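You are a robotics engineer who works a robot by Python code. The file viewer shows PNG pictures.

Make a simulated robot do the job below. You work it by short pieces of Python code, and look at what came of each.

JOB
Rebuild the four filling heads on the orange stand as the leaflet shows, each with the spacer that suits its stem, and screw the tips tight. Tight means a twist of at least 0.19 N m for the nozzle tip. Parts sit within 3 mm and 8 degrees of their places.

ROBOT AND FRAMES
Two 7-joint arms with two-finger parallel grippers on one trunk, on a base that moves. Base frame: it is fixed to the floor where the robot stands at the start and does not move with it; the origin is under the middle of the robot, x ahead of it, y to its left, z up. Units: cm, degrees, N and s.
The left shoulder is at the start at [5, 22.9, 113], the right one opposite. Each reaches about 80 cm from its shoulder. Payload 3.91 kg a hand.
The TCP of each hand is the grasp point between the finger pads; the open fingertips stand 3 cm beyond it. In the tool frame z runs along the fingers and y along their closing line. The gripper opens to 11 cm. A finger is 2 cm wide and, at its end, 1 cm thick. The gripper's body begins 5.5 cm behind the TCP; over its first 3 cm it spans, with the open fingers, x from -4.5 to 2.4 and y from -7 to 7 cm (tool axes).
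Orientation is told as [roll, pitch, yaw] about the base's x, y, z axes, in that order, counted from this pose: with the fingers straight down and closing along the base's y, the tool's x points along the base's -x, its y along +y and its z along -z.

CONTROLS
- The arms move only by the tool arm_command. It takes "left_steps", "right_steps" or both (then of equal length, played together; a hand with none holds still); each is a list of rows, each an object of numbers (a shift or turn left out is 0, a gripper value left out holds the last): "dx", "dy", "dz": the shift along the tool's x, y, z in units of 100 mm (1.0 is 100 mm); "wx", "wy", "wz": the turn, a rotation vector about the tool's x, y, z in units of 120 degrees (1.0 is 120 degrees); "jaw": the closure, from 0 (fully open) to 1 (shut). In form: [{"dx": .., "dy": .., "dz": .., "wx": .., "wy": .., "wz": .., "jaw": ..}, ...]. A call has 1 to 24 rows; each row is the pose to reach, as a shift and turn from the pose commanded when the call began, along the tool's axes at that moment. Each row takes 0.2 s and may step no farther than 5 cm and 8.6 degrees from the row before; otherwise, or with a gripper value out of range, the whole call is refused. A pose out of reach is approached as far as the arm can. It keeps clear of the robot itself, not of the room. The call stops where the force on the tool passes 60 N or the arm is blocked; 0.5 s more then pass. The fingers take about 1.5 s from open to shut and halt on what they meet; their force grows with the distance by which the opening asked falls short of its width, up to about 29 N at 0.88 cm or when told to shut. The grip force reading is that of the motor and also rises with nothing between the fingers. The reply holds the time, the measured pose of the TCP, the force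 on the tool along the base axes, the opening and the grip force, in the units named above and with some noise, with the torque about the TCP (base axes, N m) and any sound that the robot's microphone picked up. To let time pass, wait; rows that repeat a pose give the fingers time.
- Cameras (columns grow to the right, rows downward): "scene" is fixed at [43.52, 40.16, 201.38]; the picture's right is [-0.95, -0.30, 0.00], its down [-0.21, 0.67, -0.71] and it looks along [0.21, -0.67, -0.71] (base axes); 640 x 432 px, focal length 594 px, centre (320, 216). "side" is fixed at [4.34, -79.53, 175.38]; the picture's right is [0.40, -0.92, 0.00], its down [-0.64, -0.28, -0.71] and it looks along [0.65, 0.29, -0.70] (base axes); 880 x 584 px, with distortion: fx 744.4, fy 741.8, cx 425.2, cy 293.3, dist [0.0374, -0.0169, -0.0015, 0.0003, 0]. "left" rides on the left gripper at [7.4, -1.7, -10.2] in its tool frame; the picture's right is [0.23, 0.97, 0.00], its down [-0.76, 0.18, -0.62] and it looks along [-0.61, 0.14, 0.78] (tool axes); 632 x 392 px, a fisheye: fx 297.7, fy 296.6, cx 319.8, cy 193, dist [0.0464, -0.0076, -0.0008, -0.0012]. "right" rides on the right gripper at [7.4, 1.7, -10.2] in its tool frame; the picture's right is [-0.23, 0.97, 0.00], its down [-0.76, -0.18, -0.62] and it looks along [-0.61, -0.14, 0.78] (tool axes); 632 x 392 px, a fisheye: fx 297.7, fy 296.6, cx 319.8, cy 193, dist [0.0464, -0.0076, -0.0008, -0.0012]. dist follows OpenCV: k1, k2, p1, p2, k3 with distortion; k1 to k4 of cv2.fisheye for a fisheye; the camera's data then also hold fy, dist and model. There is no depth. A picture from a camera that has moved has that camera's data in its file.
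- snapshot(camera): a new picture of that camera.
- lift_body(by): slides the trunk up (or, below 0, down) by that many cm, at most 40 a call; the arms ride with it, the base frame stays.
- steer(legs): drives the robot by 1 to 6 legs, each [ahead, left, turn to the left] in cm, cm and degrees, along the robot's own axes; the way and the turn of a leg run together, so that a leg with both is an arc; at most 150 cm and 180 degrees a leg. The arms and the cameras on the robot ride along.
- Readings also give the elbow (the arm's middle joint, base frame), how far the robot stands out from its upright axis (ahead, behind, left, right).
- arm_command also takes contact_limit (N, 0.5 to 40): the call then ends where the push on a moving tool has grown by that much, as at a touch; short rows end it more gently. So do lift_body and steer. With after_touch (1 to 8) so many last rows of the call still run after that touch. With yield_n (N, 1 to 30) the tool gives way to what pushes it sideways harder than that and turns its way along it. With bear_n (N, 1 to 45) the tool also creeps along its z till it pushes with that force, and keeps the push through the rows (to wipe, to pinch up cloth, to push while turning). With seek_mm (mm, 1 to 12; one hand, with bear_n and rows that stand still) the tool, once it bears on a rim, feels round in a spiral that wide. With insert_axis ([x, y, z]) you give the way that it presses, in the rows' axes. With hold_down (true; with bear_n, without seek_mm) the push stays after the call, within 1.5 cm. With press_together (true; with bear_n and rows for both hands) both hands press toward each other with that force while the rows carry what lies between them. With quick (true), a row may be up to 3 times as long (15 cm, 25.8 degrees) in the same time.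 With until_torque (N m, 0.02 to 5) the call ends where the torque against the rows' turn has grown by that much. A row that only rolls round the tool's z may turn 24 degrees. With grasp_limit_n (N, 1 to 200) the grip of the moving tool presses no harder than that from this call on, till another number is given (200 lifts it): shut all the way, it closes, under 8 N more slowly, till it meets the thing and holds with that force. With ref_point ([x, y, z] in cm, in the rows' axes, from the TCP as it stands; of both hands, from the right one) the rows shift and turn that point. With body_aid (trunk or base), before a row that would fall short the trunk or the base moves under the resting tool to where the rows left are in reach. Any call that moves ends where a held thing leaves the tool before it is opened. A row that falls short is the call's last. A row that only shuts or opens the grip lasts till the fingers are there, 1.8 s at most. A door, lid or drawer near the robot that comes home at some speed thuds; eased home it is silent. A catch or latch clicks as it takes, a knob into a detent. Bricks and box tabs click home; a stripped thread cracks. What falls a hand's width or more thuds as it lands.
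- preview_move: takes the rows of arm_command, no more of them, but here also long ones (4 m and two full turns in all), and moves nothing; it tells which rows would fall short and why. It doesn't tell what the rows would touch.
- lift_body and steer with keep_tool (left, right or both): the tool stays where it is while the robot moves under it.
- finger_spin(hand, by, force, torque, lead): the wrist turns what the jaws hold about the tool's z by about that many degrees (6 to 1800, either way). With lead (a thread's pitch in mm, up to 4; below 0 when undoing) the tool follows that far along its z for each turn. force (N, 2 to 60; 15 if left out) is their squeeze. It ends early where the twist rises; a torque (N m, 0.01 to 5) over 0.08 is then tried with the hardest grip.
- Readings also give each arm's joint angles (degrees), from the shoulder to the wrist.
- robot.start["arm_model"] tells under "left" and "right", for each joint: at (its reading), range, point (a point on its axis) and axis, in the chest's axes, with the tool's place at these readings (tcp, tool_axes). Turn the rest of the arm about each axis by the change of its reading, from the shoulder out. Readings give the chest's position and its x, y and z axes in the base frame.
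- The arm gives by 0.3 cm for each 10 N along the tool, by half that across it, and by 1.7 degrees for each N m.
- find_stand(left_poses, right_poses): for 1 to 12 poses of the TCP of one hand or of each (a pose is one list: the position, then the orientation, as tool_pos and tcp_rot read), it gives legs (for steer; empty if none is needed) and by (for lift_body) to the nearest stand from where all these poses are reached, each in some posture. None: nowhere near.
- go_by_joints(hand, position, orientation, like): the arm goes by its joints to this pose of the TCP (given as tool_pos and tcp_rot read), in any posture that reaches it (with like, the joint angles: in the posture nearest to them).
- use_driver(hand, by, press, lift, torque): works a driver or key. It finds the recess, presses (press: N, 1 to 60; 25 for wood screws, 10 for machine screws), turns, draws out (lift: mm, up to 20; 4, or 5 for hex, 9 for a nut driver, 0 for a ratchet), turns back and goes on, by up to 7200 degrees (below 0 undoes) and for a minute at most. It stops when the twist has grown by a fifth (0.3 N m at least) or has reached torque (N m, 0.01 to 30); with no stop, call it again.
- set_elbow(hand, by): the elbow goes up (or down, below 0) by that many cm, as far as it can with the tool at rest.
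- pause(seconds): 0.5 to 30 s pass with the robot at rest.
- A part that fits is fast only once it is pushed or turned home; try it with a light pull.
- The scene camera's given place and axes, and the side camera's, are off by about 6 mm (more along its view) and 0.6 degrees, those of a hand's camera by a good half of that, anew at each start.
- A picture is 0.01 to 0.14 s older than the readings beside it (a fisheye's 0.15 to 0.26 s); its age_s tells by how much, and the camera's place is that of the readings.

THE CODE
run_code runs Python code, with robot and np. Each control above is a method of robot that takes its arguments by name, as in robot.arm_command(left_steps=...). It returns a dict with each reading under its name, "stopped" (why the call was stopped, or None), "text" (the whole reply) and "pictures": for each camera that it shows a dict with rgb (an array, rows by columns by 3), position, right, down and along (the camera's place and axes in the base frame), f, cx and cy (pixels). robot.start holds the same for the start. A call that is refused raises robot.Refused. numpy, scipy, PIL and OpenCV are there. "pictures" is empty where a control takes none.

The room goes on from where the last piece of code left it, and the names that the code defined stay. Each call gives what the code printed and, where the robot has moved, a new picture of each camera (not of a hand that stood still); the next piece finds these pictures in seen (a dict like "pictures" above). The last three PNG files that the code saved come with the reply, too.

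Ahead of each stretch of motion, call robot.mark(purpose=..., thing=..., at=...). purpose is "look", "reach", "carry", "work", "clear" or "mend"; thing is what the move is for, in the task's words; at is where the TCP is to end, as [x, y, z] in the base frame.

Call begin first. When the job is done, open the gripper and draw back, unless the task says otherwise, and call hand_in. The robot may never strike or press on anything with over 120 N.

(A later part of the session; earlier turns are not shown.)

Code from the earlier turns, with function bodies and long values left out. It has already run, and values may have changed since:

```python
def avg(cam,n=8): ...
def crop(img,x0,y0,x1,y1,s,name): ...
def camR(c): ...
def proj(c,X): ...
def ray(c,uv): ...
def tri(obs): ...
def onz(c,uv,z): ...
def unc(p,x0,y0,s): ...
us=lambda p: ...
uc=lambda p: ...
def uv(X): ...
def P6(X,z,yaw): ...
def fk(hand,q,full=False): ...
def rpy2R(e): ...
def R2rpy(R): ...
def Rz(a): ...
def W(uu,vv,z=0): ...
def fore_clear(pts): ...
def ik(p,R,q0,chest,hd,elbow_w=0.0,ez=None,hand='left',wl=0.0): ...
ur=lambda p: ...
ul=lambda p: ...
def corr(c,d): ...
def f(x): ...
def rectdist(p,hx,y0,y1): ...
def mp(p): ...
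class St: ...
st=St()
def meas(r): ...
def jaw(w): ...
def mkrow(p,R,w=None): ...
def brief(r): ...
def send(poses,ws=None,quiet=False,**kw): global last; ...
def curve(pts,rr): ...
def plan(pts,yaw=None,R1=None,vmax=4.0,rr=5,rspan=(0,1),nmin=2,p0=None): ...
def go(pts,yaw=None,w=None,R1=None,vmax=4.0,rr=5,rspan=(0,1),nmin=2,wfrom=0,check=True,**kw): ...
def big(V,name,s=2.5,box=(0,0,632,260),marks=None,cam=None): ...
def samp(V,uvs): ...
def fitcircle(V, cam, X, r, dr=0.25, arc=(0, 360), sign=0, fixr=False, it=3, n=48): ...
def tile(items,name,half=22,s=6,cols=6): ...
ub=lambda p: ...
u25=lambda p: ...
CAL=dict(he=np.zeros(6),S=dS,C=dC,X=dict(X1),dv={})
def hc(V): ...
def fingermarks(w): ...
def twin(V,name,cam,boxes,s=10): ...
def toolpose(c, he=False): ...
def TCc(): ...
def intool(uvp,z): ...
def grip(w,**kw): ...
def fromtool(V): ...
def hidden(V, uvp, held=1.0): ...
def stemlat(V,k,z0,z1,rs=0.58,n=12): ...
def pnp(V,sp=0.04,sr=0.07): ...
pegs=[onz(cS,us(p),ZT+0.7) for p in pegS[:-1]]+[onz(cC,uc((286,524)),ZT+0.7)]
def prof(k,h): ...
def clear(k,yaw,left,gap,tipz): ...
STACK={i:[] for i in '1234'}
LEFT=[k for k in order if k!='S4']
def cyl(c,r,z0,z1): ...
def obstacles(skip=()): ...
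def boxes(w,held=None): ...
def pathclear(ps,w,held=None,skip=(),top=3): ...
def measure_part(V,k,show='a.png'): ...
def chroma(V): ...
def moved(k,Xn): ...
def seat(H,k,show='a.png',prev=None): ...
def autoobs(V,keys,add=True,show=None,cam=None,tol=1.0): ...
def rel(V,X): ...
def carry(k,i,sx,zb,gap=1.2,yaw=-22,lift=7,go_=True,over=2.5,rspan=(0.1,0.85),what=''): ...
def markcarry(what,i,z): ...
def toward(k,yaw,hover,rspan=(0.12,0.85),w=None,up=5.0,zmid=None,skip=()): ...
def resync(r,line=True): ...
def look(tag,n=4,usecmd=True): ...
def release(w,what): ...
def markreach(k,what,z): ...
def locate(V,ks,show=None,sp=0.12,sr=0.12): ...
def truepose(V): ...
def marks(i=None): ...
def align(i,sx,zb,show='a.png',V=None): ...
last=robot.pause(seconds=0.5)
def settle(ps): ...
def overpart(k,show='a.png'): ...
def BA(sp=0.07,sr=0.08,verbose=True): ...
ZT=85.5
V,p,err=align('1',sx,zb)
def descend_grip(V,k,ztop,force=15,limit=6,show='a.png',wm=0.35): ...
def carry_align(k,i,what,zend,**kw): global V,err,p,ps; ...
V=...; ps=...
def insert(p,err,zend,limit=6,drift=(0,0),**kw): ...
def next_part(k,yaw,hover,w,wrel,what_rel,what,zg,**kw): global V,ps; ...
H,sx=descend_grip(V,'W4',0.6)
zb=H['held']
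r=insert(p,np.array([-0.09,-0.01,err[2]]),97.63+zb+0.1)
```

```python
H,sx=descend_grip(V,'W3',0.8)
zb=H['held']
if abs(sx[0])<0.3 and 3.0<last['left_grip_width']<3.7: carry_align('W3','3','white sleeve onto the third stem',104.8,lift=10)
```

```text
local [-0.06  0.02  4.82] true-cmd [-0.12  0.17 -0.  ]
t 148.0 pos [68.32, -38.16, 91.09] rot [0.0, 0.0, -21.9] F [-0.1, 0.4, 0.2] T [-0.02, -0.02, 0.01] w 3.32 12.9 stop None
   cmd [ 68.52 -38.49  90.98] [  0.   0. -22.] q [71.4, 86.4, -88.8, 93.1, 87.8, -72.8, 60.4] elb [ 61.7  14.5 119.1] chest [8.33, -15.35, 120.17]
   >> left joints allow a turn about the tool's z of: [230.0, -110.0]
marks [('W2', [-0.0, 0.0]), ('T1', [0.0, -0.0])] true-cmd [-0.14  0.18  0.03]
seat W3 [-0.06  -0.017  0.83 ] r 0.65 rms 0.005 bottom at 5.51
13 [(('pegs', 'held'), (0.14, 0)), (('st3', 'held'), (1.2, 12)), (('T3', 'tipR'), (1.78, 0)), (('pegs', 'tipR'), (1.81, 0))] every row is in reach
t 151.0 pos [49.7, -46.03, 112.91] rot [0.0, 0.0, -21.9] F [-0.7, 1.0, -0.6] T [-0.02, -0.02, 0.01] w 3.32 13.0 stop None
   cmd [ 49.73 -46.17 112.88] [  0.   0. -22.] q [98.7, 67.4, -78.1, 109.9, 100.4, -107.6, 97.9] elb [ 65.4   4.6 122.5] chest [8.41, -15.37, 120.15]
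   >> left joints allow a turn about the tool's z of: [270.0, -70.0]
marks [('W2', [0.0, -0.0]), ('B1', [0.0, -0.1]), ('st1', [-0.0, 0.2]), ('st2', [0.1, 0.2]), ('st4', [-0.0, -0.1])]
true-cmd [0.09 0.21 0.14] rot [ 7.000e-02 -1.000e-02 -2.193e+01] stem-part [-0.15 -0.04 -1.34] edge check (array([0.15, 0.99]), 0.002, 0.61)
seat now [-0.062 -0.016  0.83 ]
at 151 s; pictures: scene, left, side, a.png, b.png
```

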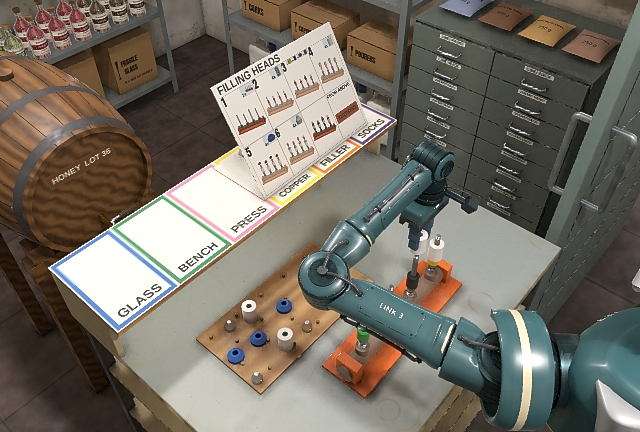

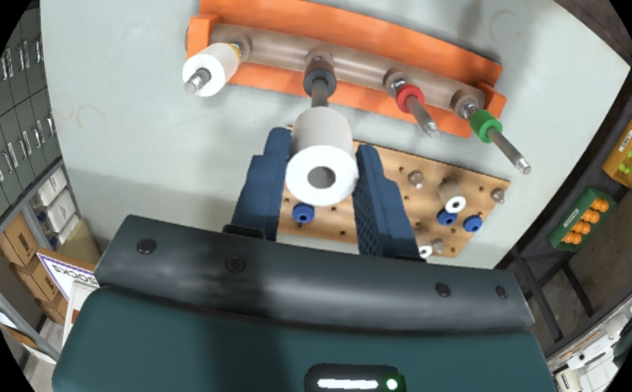

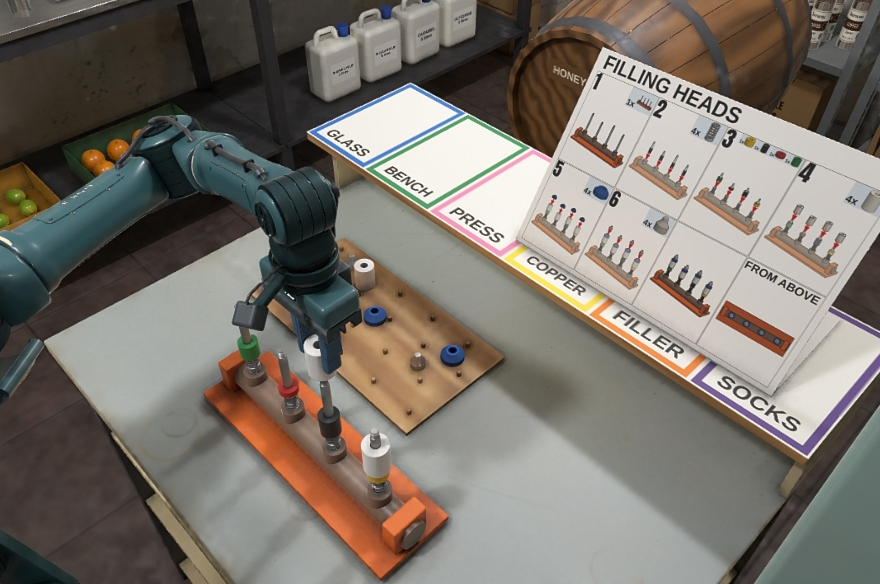

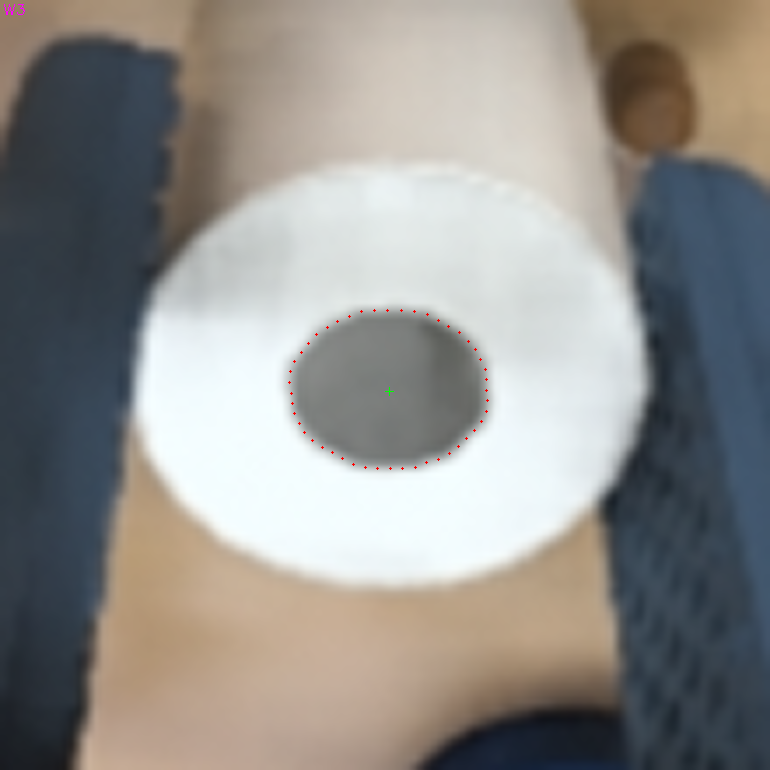

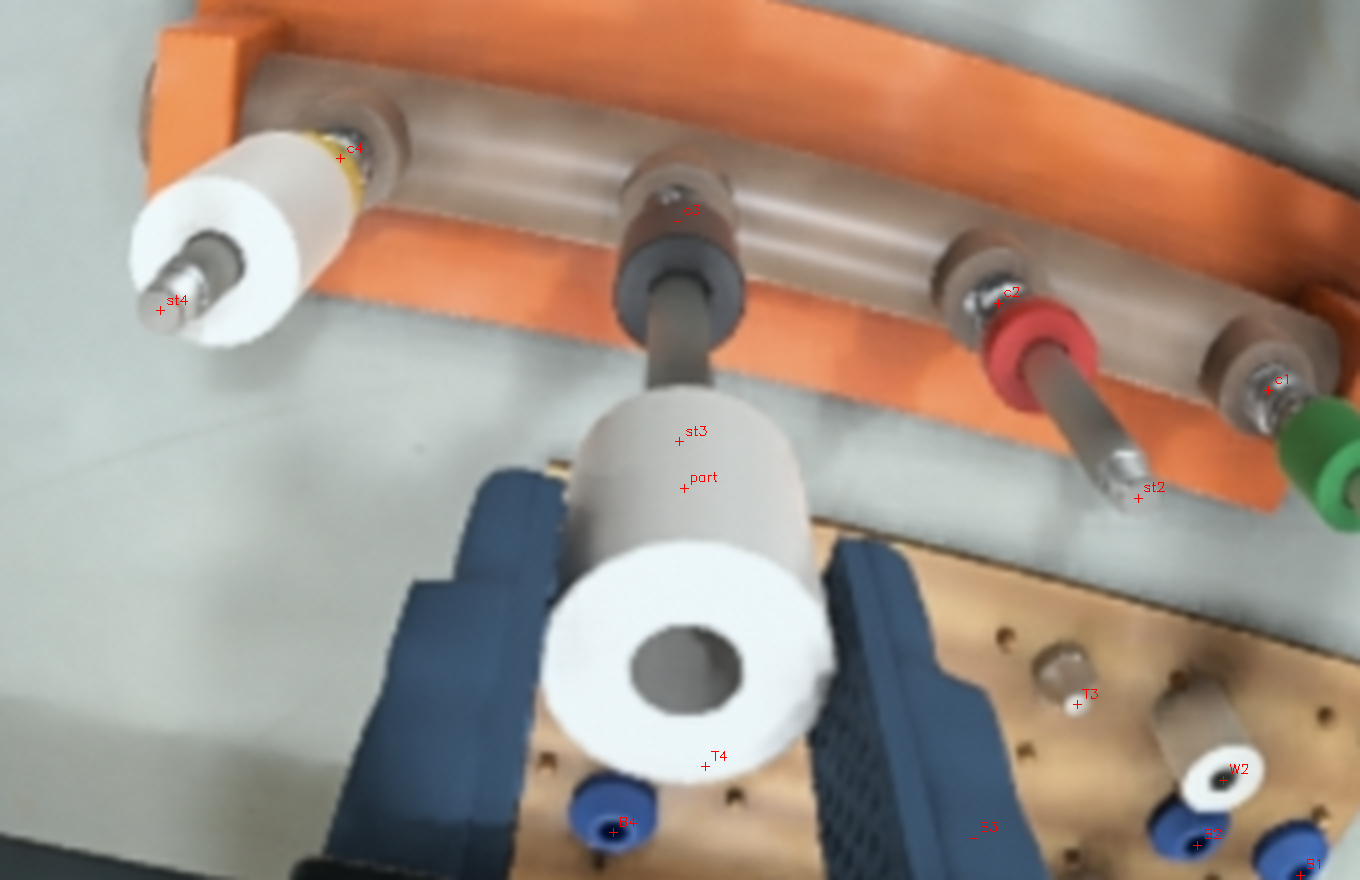

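```python
r=insert(p,err*[0.65,0.65,1],99.23+zb+0.1)
if not r['stopped']:
    STACK['3'].append((1.68,99.2,103.95))
    next_part('W2',-22,95.0,4.5,4.5,'white sleeve','third white sleeve',90.8,up=4)
```

```text
t 154.7 pos [49.61, -45.88, 104.8] rot [0.0, 0.0, -21.9] F [0.1, -0.1, -0.2] T [0.01, -0.02, -0.01] w 3.32 12.6 stop None
   cmd [ 49.63 -46.2  104.81] [  0.   0. -22.] q [89.1, 70.1, -81.8, 114.1, 92.8, -96.9, 97.6] elb [ 64.9   6.2 120.3] chest [8.42, -15.37, 120.15]
   >> left joints allow a turn about the tool's z of: [270.0, -70.0]
13 [(('st3', 'tipR'), (0.39, 0)), (('st3', 'tipL'), (0.64, 1)), (('st3', 'fR'), (0.84, 0)), (('st3', 'fL'), (1.06, 0)), (('W2', 'tipR'), (1.85, 12))] every row is in reach
t 155.4 pos [49.61, -45.88, 104.8] rot [0.0, 0.0, -21.9] F [0.1, 0.5, -0.4] T [0.01, 0.03, 0.01] w 4.51 0.1 stop None
   cmd [ 49.63 -46.2  104.81] [  0.   0. -22.] q [89.1, 70.1, -81.8, 114.2, 92.8, -96.9, 97.5] elb [ 64.9   6.2 120.3] chest [8.41, -15.37, 120.15]
   >> left joints allow a turn about the tool's z of: [270.0, -70.0]
t 158.4 pos [73.76, -28.0, 95.01] rot [0.1, 0.1, -21.9] F [0.0, 0.3, 0.1] T [-0.02, -0.02, -0.02] w 4.51 0.1 stop None
   cmd [ 73.84 -28.33  95.  ] [  0.   0. -22.] q [81.3, 102.3, -94.5, 93.7, 91.0, -77.1, 44.5] elb [ 56.4  21.  120.8] chest [8.4, -15.31, 120.22]
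   >> left joints allow a turn about the tool's z of: [210.0, -120.0]
marks [('B2', [0.0, 0.1]), ('B4', [-0.0, -0.0]), ('T1', [-0.0, -0.0]), ('T3', [0.0, -0.0]), ('T4', [0.0, -0.1])]
W2 seen-map [-0.01  0.    0.  ] r 0.64 rms 0.005 true-cmd [0.02 0.23 0.07] local [ 0.05 -0.09  4.88]
at 158 s; pictures: scene, left, side, a.png
```

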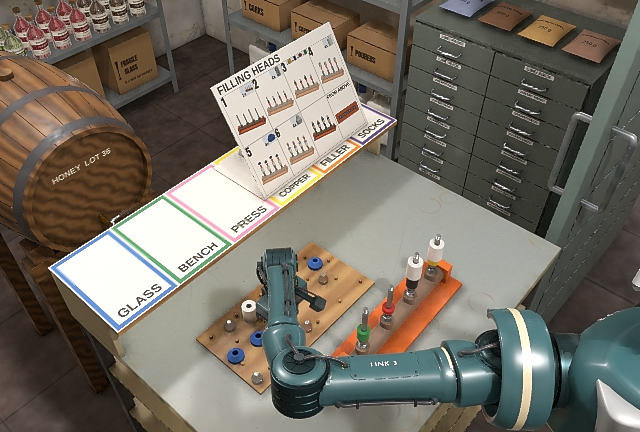

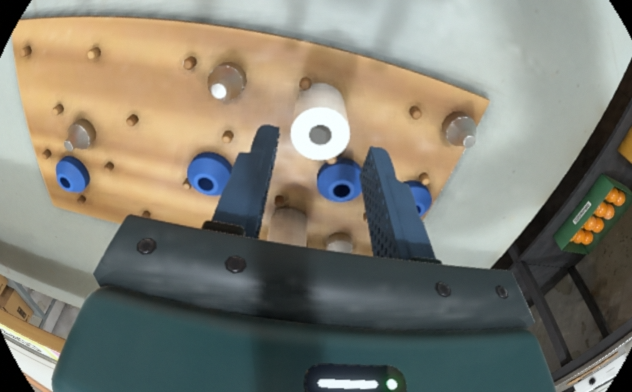

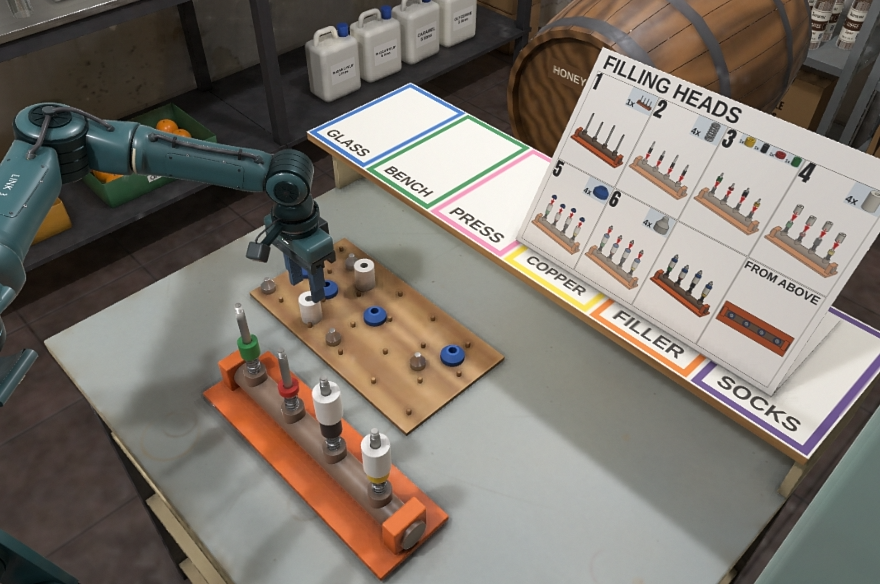

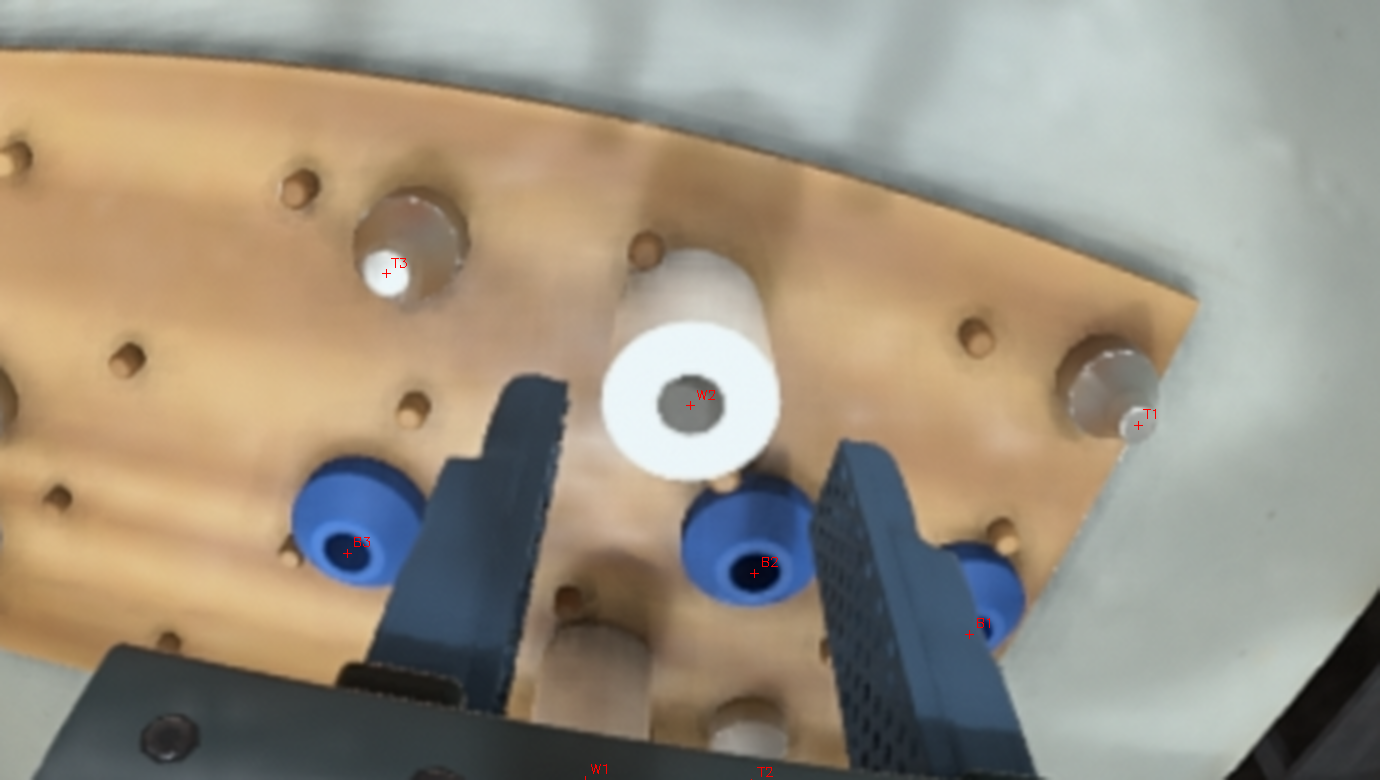

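```python
H,sx=descend_grip(V,'W2',0.8)
zb=H['held']
if abs(sx[0])<0.3 and 3.0<last['left_grip_width']<3.7: carry_align('W2','2','white sleeve onto the second stem',102.4,lift=12)
```

```text
local [ 0.05 -0.09  4.89] true-cmd [0.02 0.23 0.07]
t 161.6 pos [73.72, -28.15, 90.99] rot [0.1, 0.0, -21.9] F [0.1, 0.5, 0.6] T [0.01, 0.04, -0.02] w 3.21 13.7 stop None
   cmd [ 73.81 -28.35  90.96] [  0.   0. -22.] q [78.0, 100.1, -99.0, 91.9, 91.4, -69.2, 44.8] elb [ 57.3  20.1 120.8] chest [8.4, -15.32, 120.22]
   >> left joints allow a turn about the tool's z of: [210.0, -120.0]
marks [('T1', [-0.1, 0.2]), ('T3', [0.1, -0.2]), ('T4', [0.0, 0.0])] true-cmd [-0.07  0.16 -0.05]
seat W2 [-0.057 -0.021  0.724] r 0.64 rms 0.005 bottom at 5.41
13 [(('pegs', 'held'), (0.0, 0)), (('st2', 'held'), (1.2, 12)), (('pegs', 'tipL'), (1.82, 0)), (('B2', 'held'), (2.26, 0))] every row is in reach
t 164.6 pos [53.1, -37.63, 110.39] rot [0.1, 0.0, -21.9] F [-0.3, 0.6, 0.1] T [-0.01, 0.0, -0.04] w 3.21 13.4 stop None
   cmd [ 53.12 -37.84 110.32] [  0.   0. -22.] q [85.7, 86.0, -67.1, 122.6, 100.0, -105.8, 91.3] elb [ 61.9  14.2 121.1] chest [8.32, -15.19, 120.5]
   >> left joints allow a turn about the tool's z of: [260.0, -80.0]
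marks [('B1', [0.1, -0.1]), ('T1', [-0.1, 0.3]), ('st1', [0.0, 0.3]), ('st3', [-0.2, -0.0]), ('st4', [0.1, -0.1])]
true-cmd [0.01 0.18 0.24] rot [  0.17  -0.03 -21.95] stem-part [-0.07 -0.02 -1.44] edge check (array([0.14, 0.99]), -0.038, 0.586)
seat now [-0.06  -0.018  0.724]
at 165 s; pictures: scene, left, side, a.png, b.png
```

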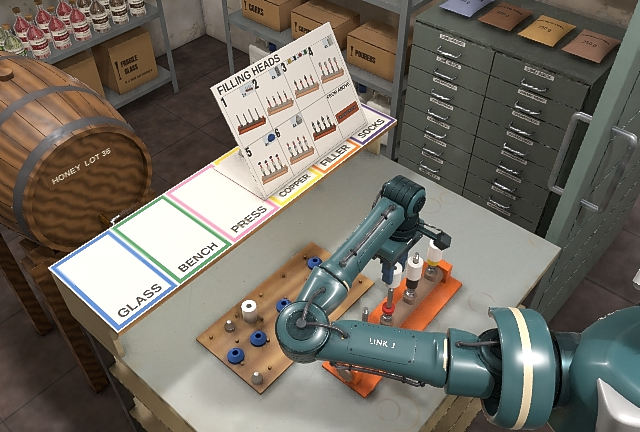

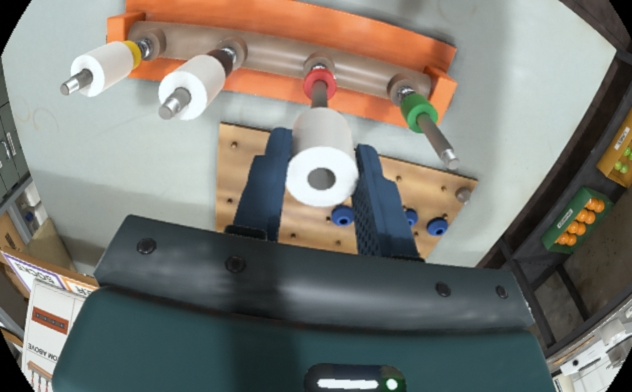

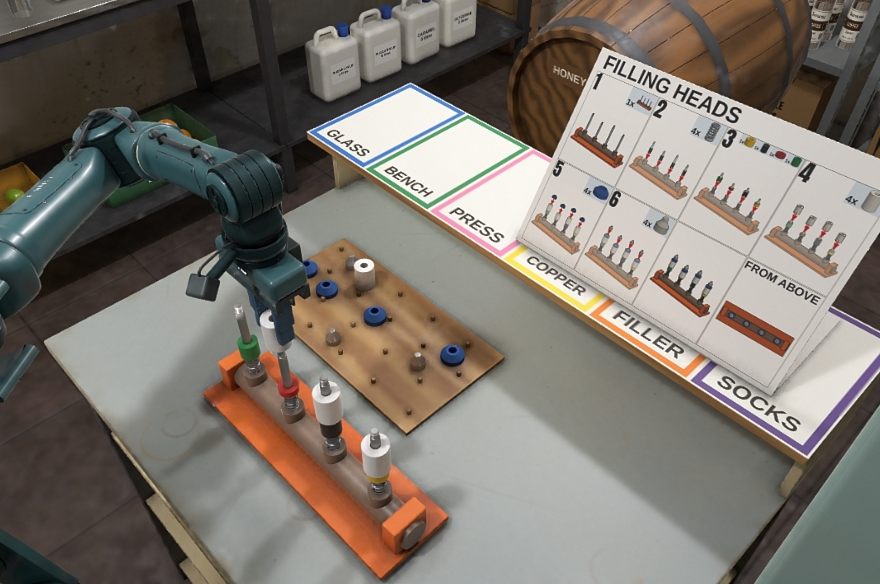

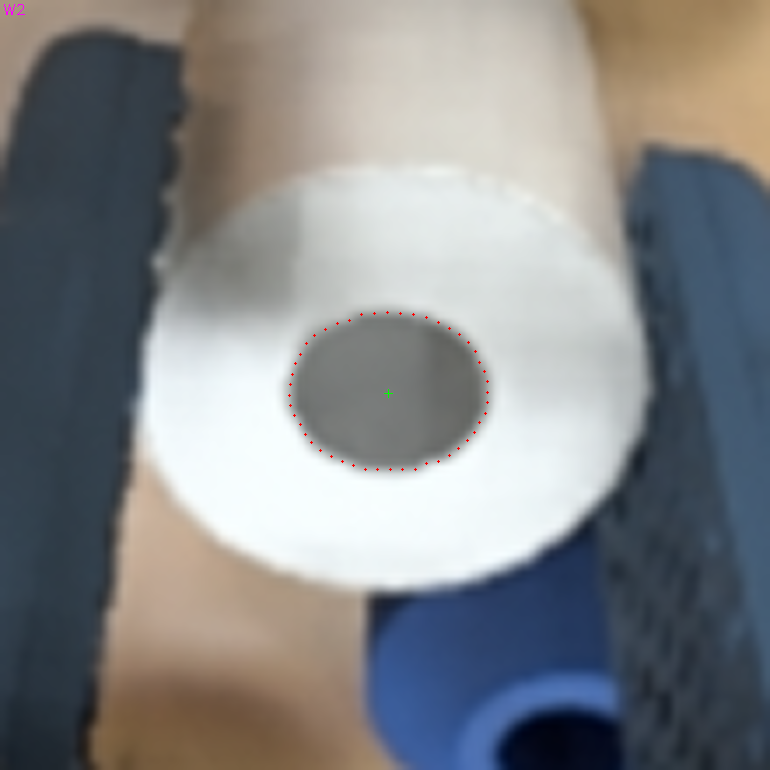

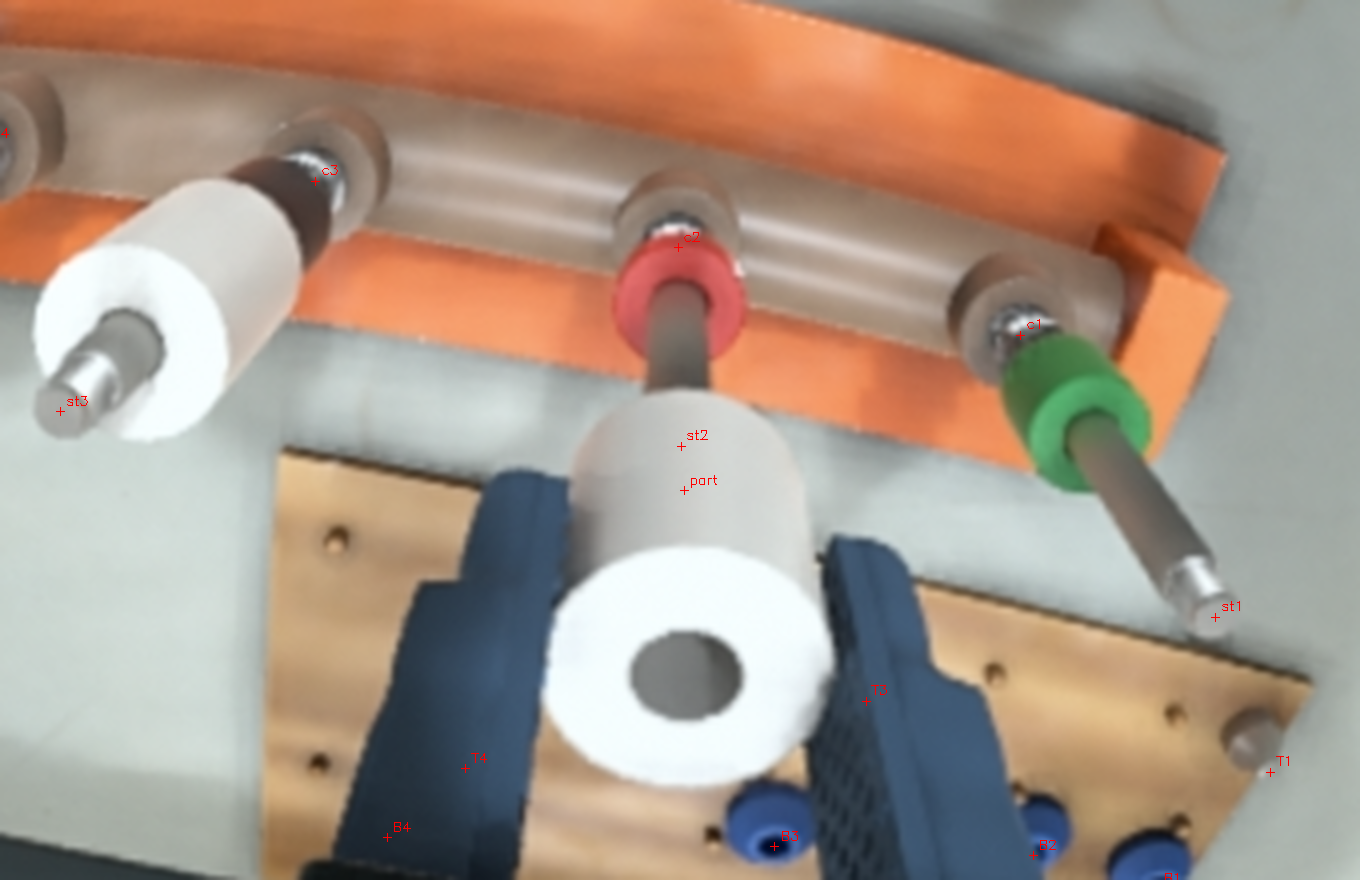

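```python
r=insert(p,np.array([-0.03,-0.04,err[2]]),96.83+zb+0.1,drift=(0.05,0))
if not r['stopped']:
    STACK['2'].append((1.68,96.8,101.55))
    next_part('W1',-22,95.0,4.5,4.5,'white sleeve','last white sleeve',91.0,up=4)
```

```text
t 168.2 pos [53.06, -37.63, 102.52] rot [0.1, 0.1, -22.0] F [-0.4, -1.2, -0.6] T [-0.01, -0.01, -0.02] w 3.21 13.5 stop None
   cmd [ 53.13 -37.88 102.31] [  0.   0. -22.] q [75.8, 88.6, -73.7, 125.3, 90.9, -92.0, 90.0] elb [ 61.4  15.3 120.4] chest [8.33, -15.2, 120.5]
   >> left joints allow a turn about the tool's z of: [260.0, -80.0]
13 [(('st2', 'tipR'), (0.42, 0)), (('st2', 'tipL'), (0.6, 1)), (('st2', 'fR'), (0.77, 0)), (('st2', 'fL'), (0.97, 0)), (('W1', 'tipR'), (1.85, 12))] every row is in reach
t 168.8 pos [53.06, -37.62, 102.51] rot [0.1, 0.1, -22.0] F [0.0, -0.9, 0.4] T [0.01, -0.01, 0.0] w 4.49 0.2 stop None
   cmd [ 53.13 -37.88 102.31] [  0.   0. -22.] q [75.8, 88.6, -73.7, 125.3, 90.9, -92.0, 90.0] elb [ 61.1  15.4 120.2] chest [8.32, -15.2, 120.5]
   >> left joints allow a turn about the tool's z of: [260.0, -80.0]
t 171.8 pos [84.33, -32.49, 95.03] rot [0.1, 0.2, -22.0] F [0.8, -0.2, -0.6] T [0.03, 0.02, -0.03] w 4.49 0.0 stop None
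   cmd [ 84.42 -32.9   95.  ] [  0.   0. -22.] q [66.6, 82.2, -75.9, 54.6, 92.7, -80.9, 25.1] elb [ 62.6  12.8 118.6] chest [8.34, -15.3, 120.82]
   >> left joints allow a turn about the tool's z of: [190.0, -140.0]
marks [('B1', [0.0, 0.1]), ('B2', [-0.1, -0.1]), ('B3', [0.1, 0.1]), ('B4', [-0.1, 0.0])]
W1 seen-map [ 0.   -0.01  0.  ] r 0.64 rms 0.007 true-cmd [0.08 0.23 0.24] local [ 0.08 -0.11  5.05]
at 172 s; pictures: scene, left, side, a.png
```

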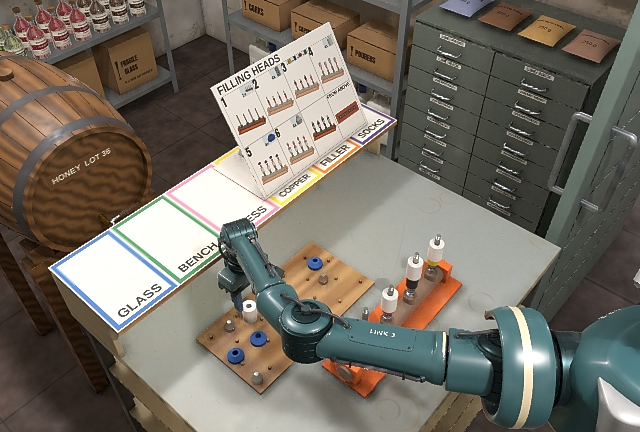

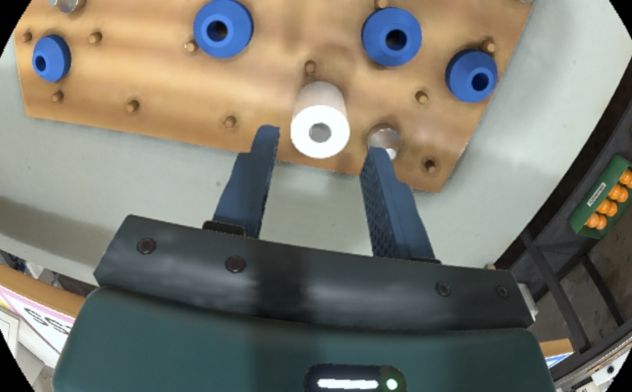

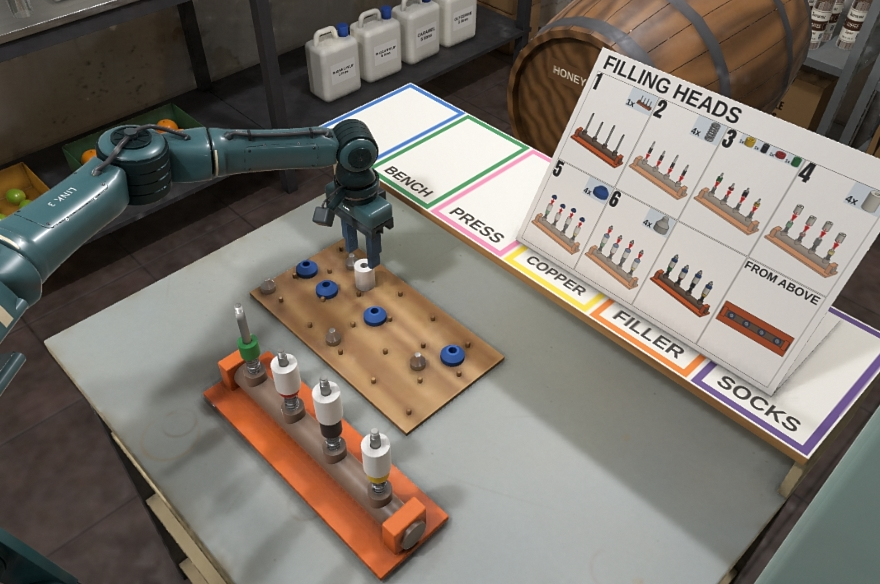

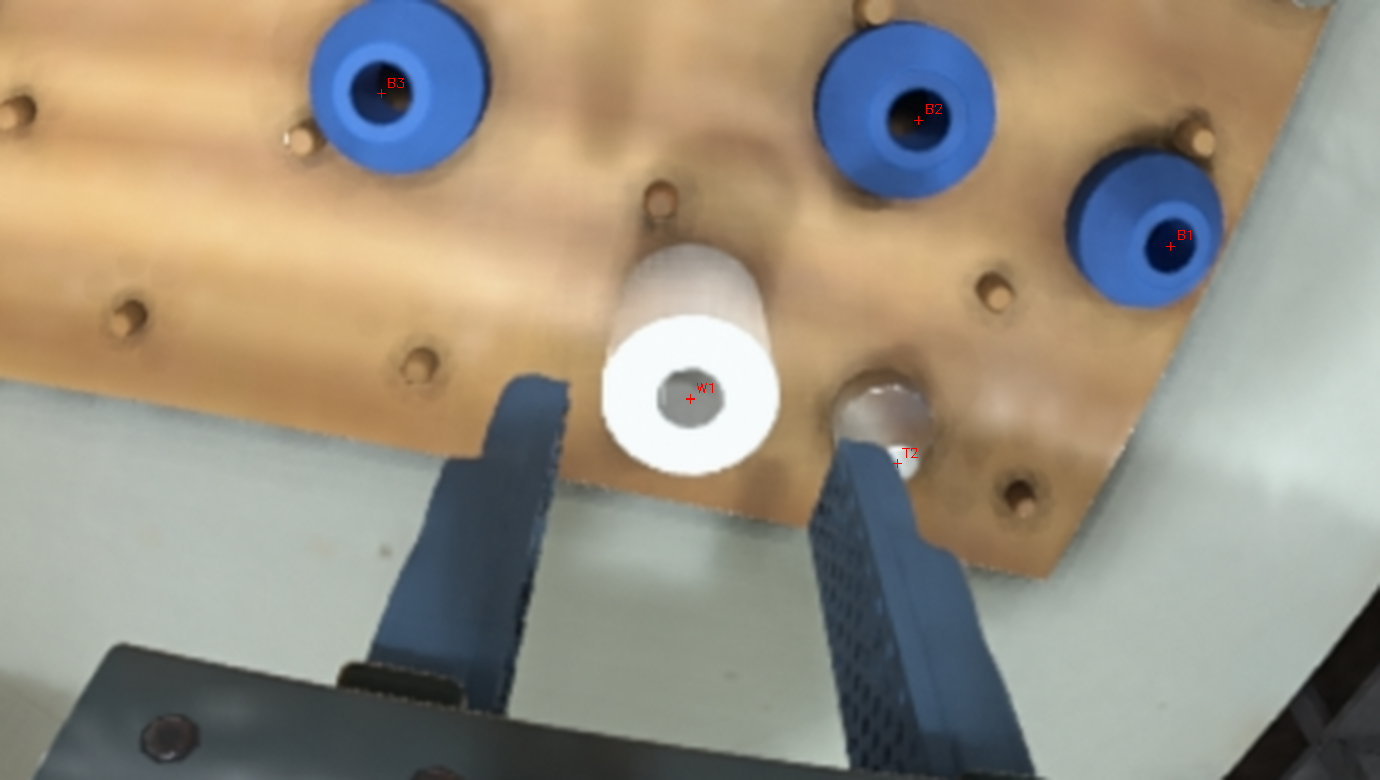

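```python
H,sx=descend_grip(V,'W1',0.8)
zb=H['held']
if abs(sx[0])<0.3 and 3.0<last['left_grip_width']<3.7: carry_align('W1','1','white sleeve onto the left-hand stem',104.0,lift=8)
```

```text
local [ 0.08 -0.12  5.05] true-cmd [0.07 0.23 0.24]
t 175.1 pos [84.35, -32.64, 90.95] rot [0.1, 0.1, -22.0] F [-0.7, 0.1, 0.5] T [-0.01, 0.0, -0.02] w 3.35 13.8 stop None
   cmd [ 84.37 -32.92  90.9 ] [  0.   0. -22.] q [61.3, 79.8, -77.1, 51.7, 95.7, -75.0, 23.9] elb [ 63.1  11.7 117.7] chest [8.34, -15.3, 120.82]
   >> left joints allow a turn about the tool's z of: [190.0, -140.0]
marks [('B1', [-0.0, 0.0]), ('B2', [0.0, -0.1]), ('B3', [0.0, 0.1])] true-cmd [-0.02  0.21 -0.  ]
seat W1 [-0.02  -0.02   0.712] r 0.64 rms 0.006 bottom at 5.4
14 [(('pegs', 'held'), (0.38, 0)), (('st1', 'held'), (1.2, 13)), (('T2', 'tipR'), (2.03, 0)), (('pegs', 'tipR'), (2.04, 0))] every row is in reach
t 178.5 pos [56.4, -29.34, 112.04] rot [0.1, 0.1, -22.0] F [0.4, 0.8, 0.2] T [0.0, 0.01, 0.03] w 3.35 14.0 stop None
   cmd [ 56.54 -29.53 111.94] [  0.   0. -22.] q [85.1, 104.3, -62.6, 127.2, 105.1, -107.1, 78.8] elb [ 55.9  21.8 121.4] chest [8.31, -15.26, 120.26]
   >> left joints allow a turn about the tool's z of: [250.0, -90.0]
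marks [('B4', [0.0, 0.1]), ('st3', [-0.0, -0.1])]
true-cmd [-0.06  0.18  0.07] rot [ 1.300e-01  1.000e-02 -2.203e+01] stem-part [ 0.01 -0.02 -1.27] edge check (array([0.14, 0.99]), 0.012, 0.594)
seat now [-0.023 -0.016  0.712]
at 179 s; pictures: scene, left, side, a.png, b.png
```

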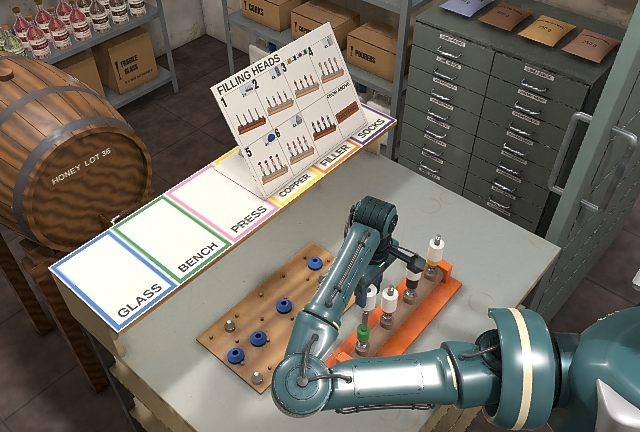

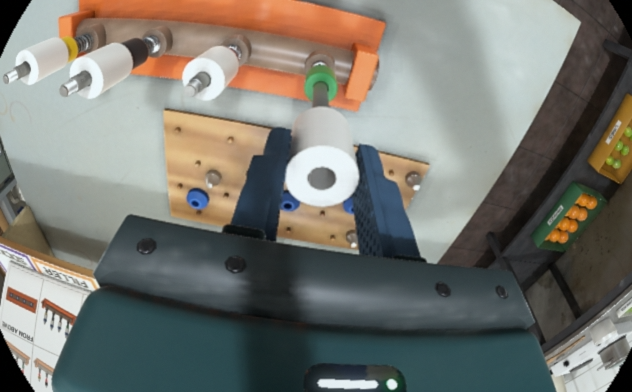

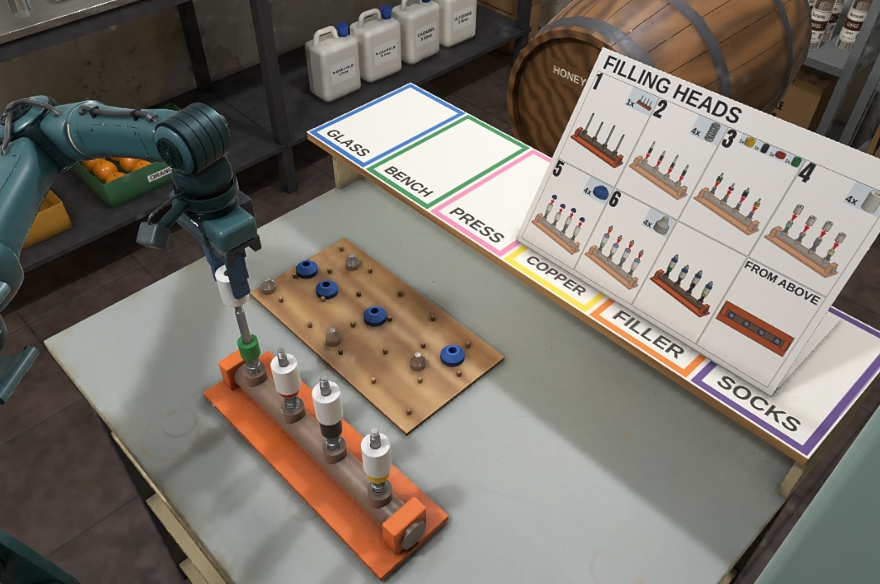

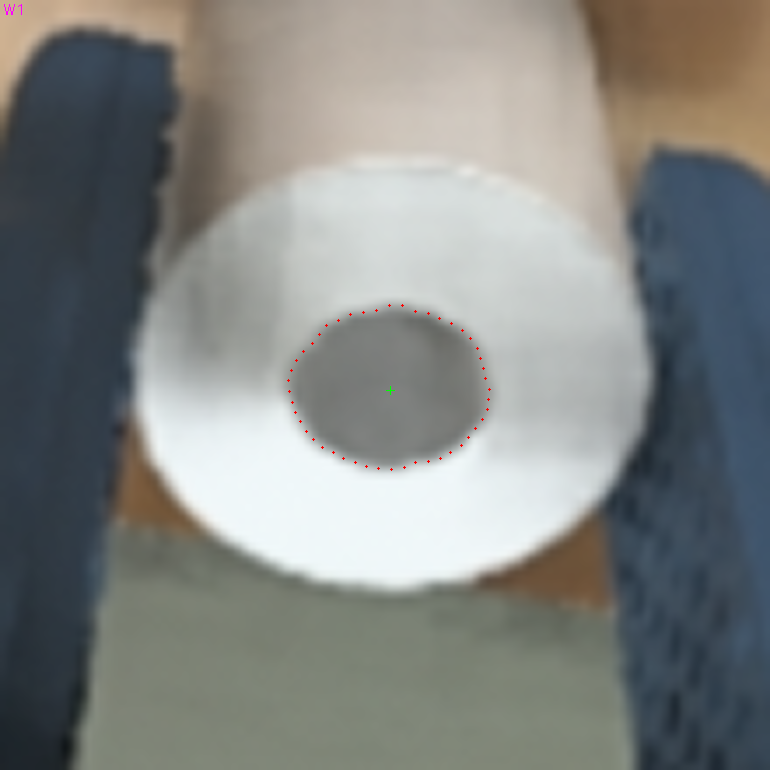

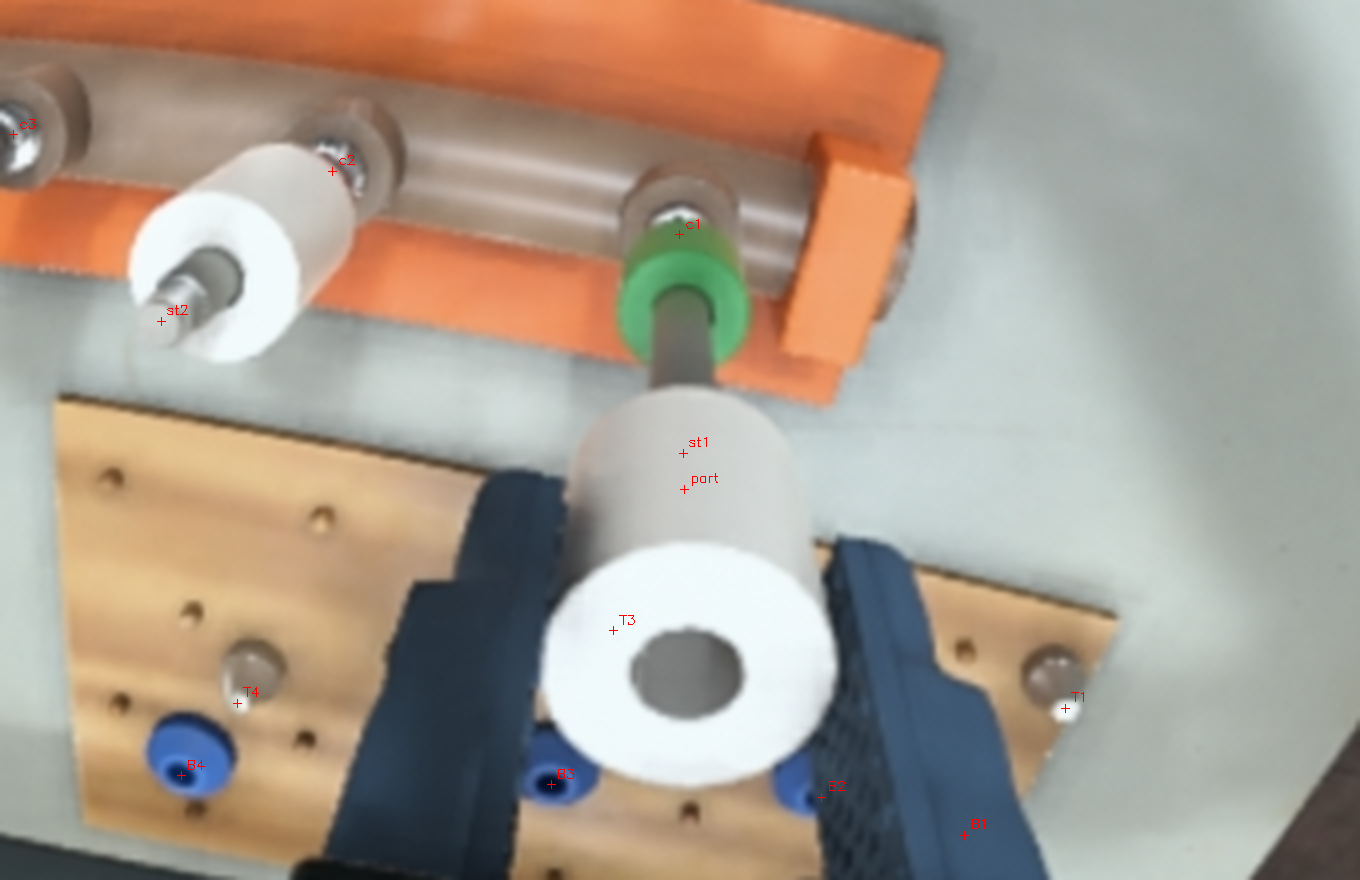

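```python
r=insert(p,np.array([0.02,-0.01,err[2]]),98.43+zb+0.1,drift=(0.04,0))
pegs.append(np.r_[CAL['X']['S2'][:2],ZT+0.7])
left=list(LEFT); yy=list(range(-82,39,6)); print('   ',' '.join('%4d'%y for y in yy))
for k in ['B1','B2','B3','B4','T1','T2','T3','T4']:
    print('%-3s'%k,' '.join('%4.1f'%clear(k,y,left,0.55,.2)[0] for y in yy)); left.remove(k)
if not r['stopped']:
    STACK['1'].append((1.68,98.4,103.15))
    next_part('B1',-30,92.5,4.8,4.8,'white sleeve','first blue cone',88.7,up=4)
```

```text
t 182.2 pos [56.55, -29.24, 103.99] rot [0.1, 0.1, -22.0] F [0.2, -0.2, -0.1] T [-0.01, 0.0, -0.03] w 3.35 13.8 stop None
   cmd [ 56.59 -29.54 103.9 ] [  0.   0. -22.] q [77.6, 108.3, -74.2, 130.9, 95.5, -90.6, 76.5] elb [ 54.3  22.7 122.2] chest [8.31, -15.27, 120.26]
   >> left joints allow a turn about the tool's z of: [240.0, -90.0]
     -82  -76  -70  -64  -58  -52  -46  -40  -34  -28  -22  -16  -10   -4    2    8   14   20   26   32   38
B1   0.1  0.3  0.5  0.7  1.0  1.1  1.0  1.0  1.1  1.1  1.1  0.8  0.5  0.1 -0.1 -0.0  0.0  0.1  0.0 -0.2 -0.4
B2  -0.4 -0.4 -0.4 -0.4 -0.4 -0.4 -0.2  0.0  0.2  0.4  0.7  0.9  1.1  1.3  1.5  1.6  1.6  1.5  1.2  1.0  0.8
B3   1.5  1.8  1.8  1.6  1.4  1.2  1.0  0.7  0.5  0.3  0.1 -0.1 -0.3 -0.4 -0.4 -0.4 -0.4 -0.4 -0.4 -0.4 -0.4
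B4   0.3  0.0 -0.3 -0.3 -0.3 -0.3 -0.3 -0.4 -0.3  0.1  0.4  0.7  1.0  1.2  1.2  1.1  0.9  0.7  0.7  0.6  0.3
T1   1.8  1.6  1.3  1.0  0.8  0.6  0.5  0.6  0.6  0.7  0.7  0.7  0.6  0.5  0.6  0.8  1.0  1.3  1.6  1.8  1.7
T2   1.9  1.8  1.6  1.5  1.4  1.3  1.1  0.8  0.6  0.4  0.4  0.5  0.6  0.6  0.6  0.5  0.4  0.4  0.6  0.8  1.1
T3   0.5  0.2 -0.0 -0.3 -0.3 -0.3 -0.2 -0.2 -0.2 -0.3 -0.4 -0.1  0.1  0.4  0.6  0.8  1.0  1.2  1.3  1.4  1.3
T4  -0.1 -0.1 -0.0  0.0  0.0 -0.0 -0.1 -0.2 -0.0  0.3  0.5  0.8  1.0  1.2  1.4  1.5  1.7  1.8  1.9  2.0  1.8
13 [(('st1', 'tipR'), (0.61, 0)), (('st1', 'tipL'), (0.71, 1)), (('st1', 'fR'), (0.88, 0)), (('st1', 'fL'), (1.04, 0)), (('B1', 'tipR'), (2.34, 12))] every row is in reach
t 182.8 pos [56.56, -29.23, 103.98] rot [0.1, 0.1, -22.0] F [-0.4, 0.7, -0.6] T [-0.02, -0.03, 0.03] w 4.83 0.0 stop None
   cmd [ 56.59 -29.54 103.9 ] [  0.   0. -22.] q [77.6, 108.3, -74.2, 130.9, 95.5, -90.6, 76.5] elb [ 54.3  22.7 122.2] chest [8.31, -15.26, 120.26]
   >> left joints allow a turn about the tool's z of: [240.0, -90.0]
t 185.8 pos [83.23, -21.64, 92.44] rot [-0.1, -0.1, -29.9] F [-0.2, 0.0, 0.2] T [0.0, 0.01, 0.02] w 4.83 0.0 stop None
   cmd [ 83.27 -21.97  92.5 ] [  0.   0. -30.] q [71.9, 99.1, -94.6, 68.6, 101.4, -70.1, 12.8] elb [ 57.9  19.7 121.2] chest [8.36, -15.22, 120.41]
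   >> left joints allow a turn about the tool's z of: [180.0, -160.0]
marks [('B2', [0.1, -0.1]), ('B3', [-0.1, 0.1]), ('T3', [-0.0, 0.0])]
B1 seen-map [-0.01 -0.02  0.  ] r 0.65 rms 0.002 true-cmd [-0.07  0.34 -0.02] local [-0.09 -0.15  4.98]
at 186 s; pictures: scene, left, side, a.png
```

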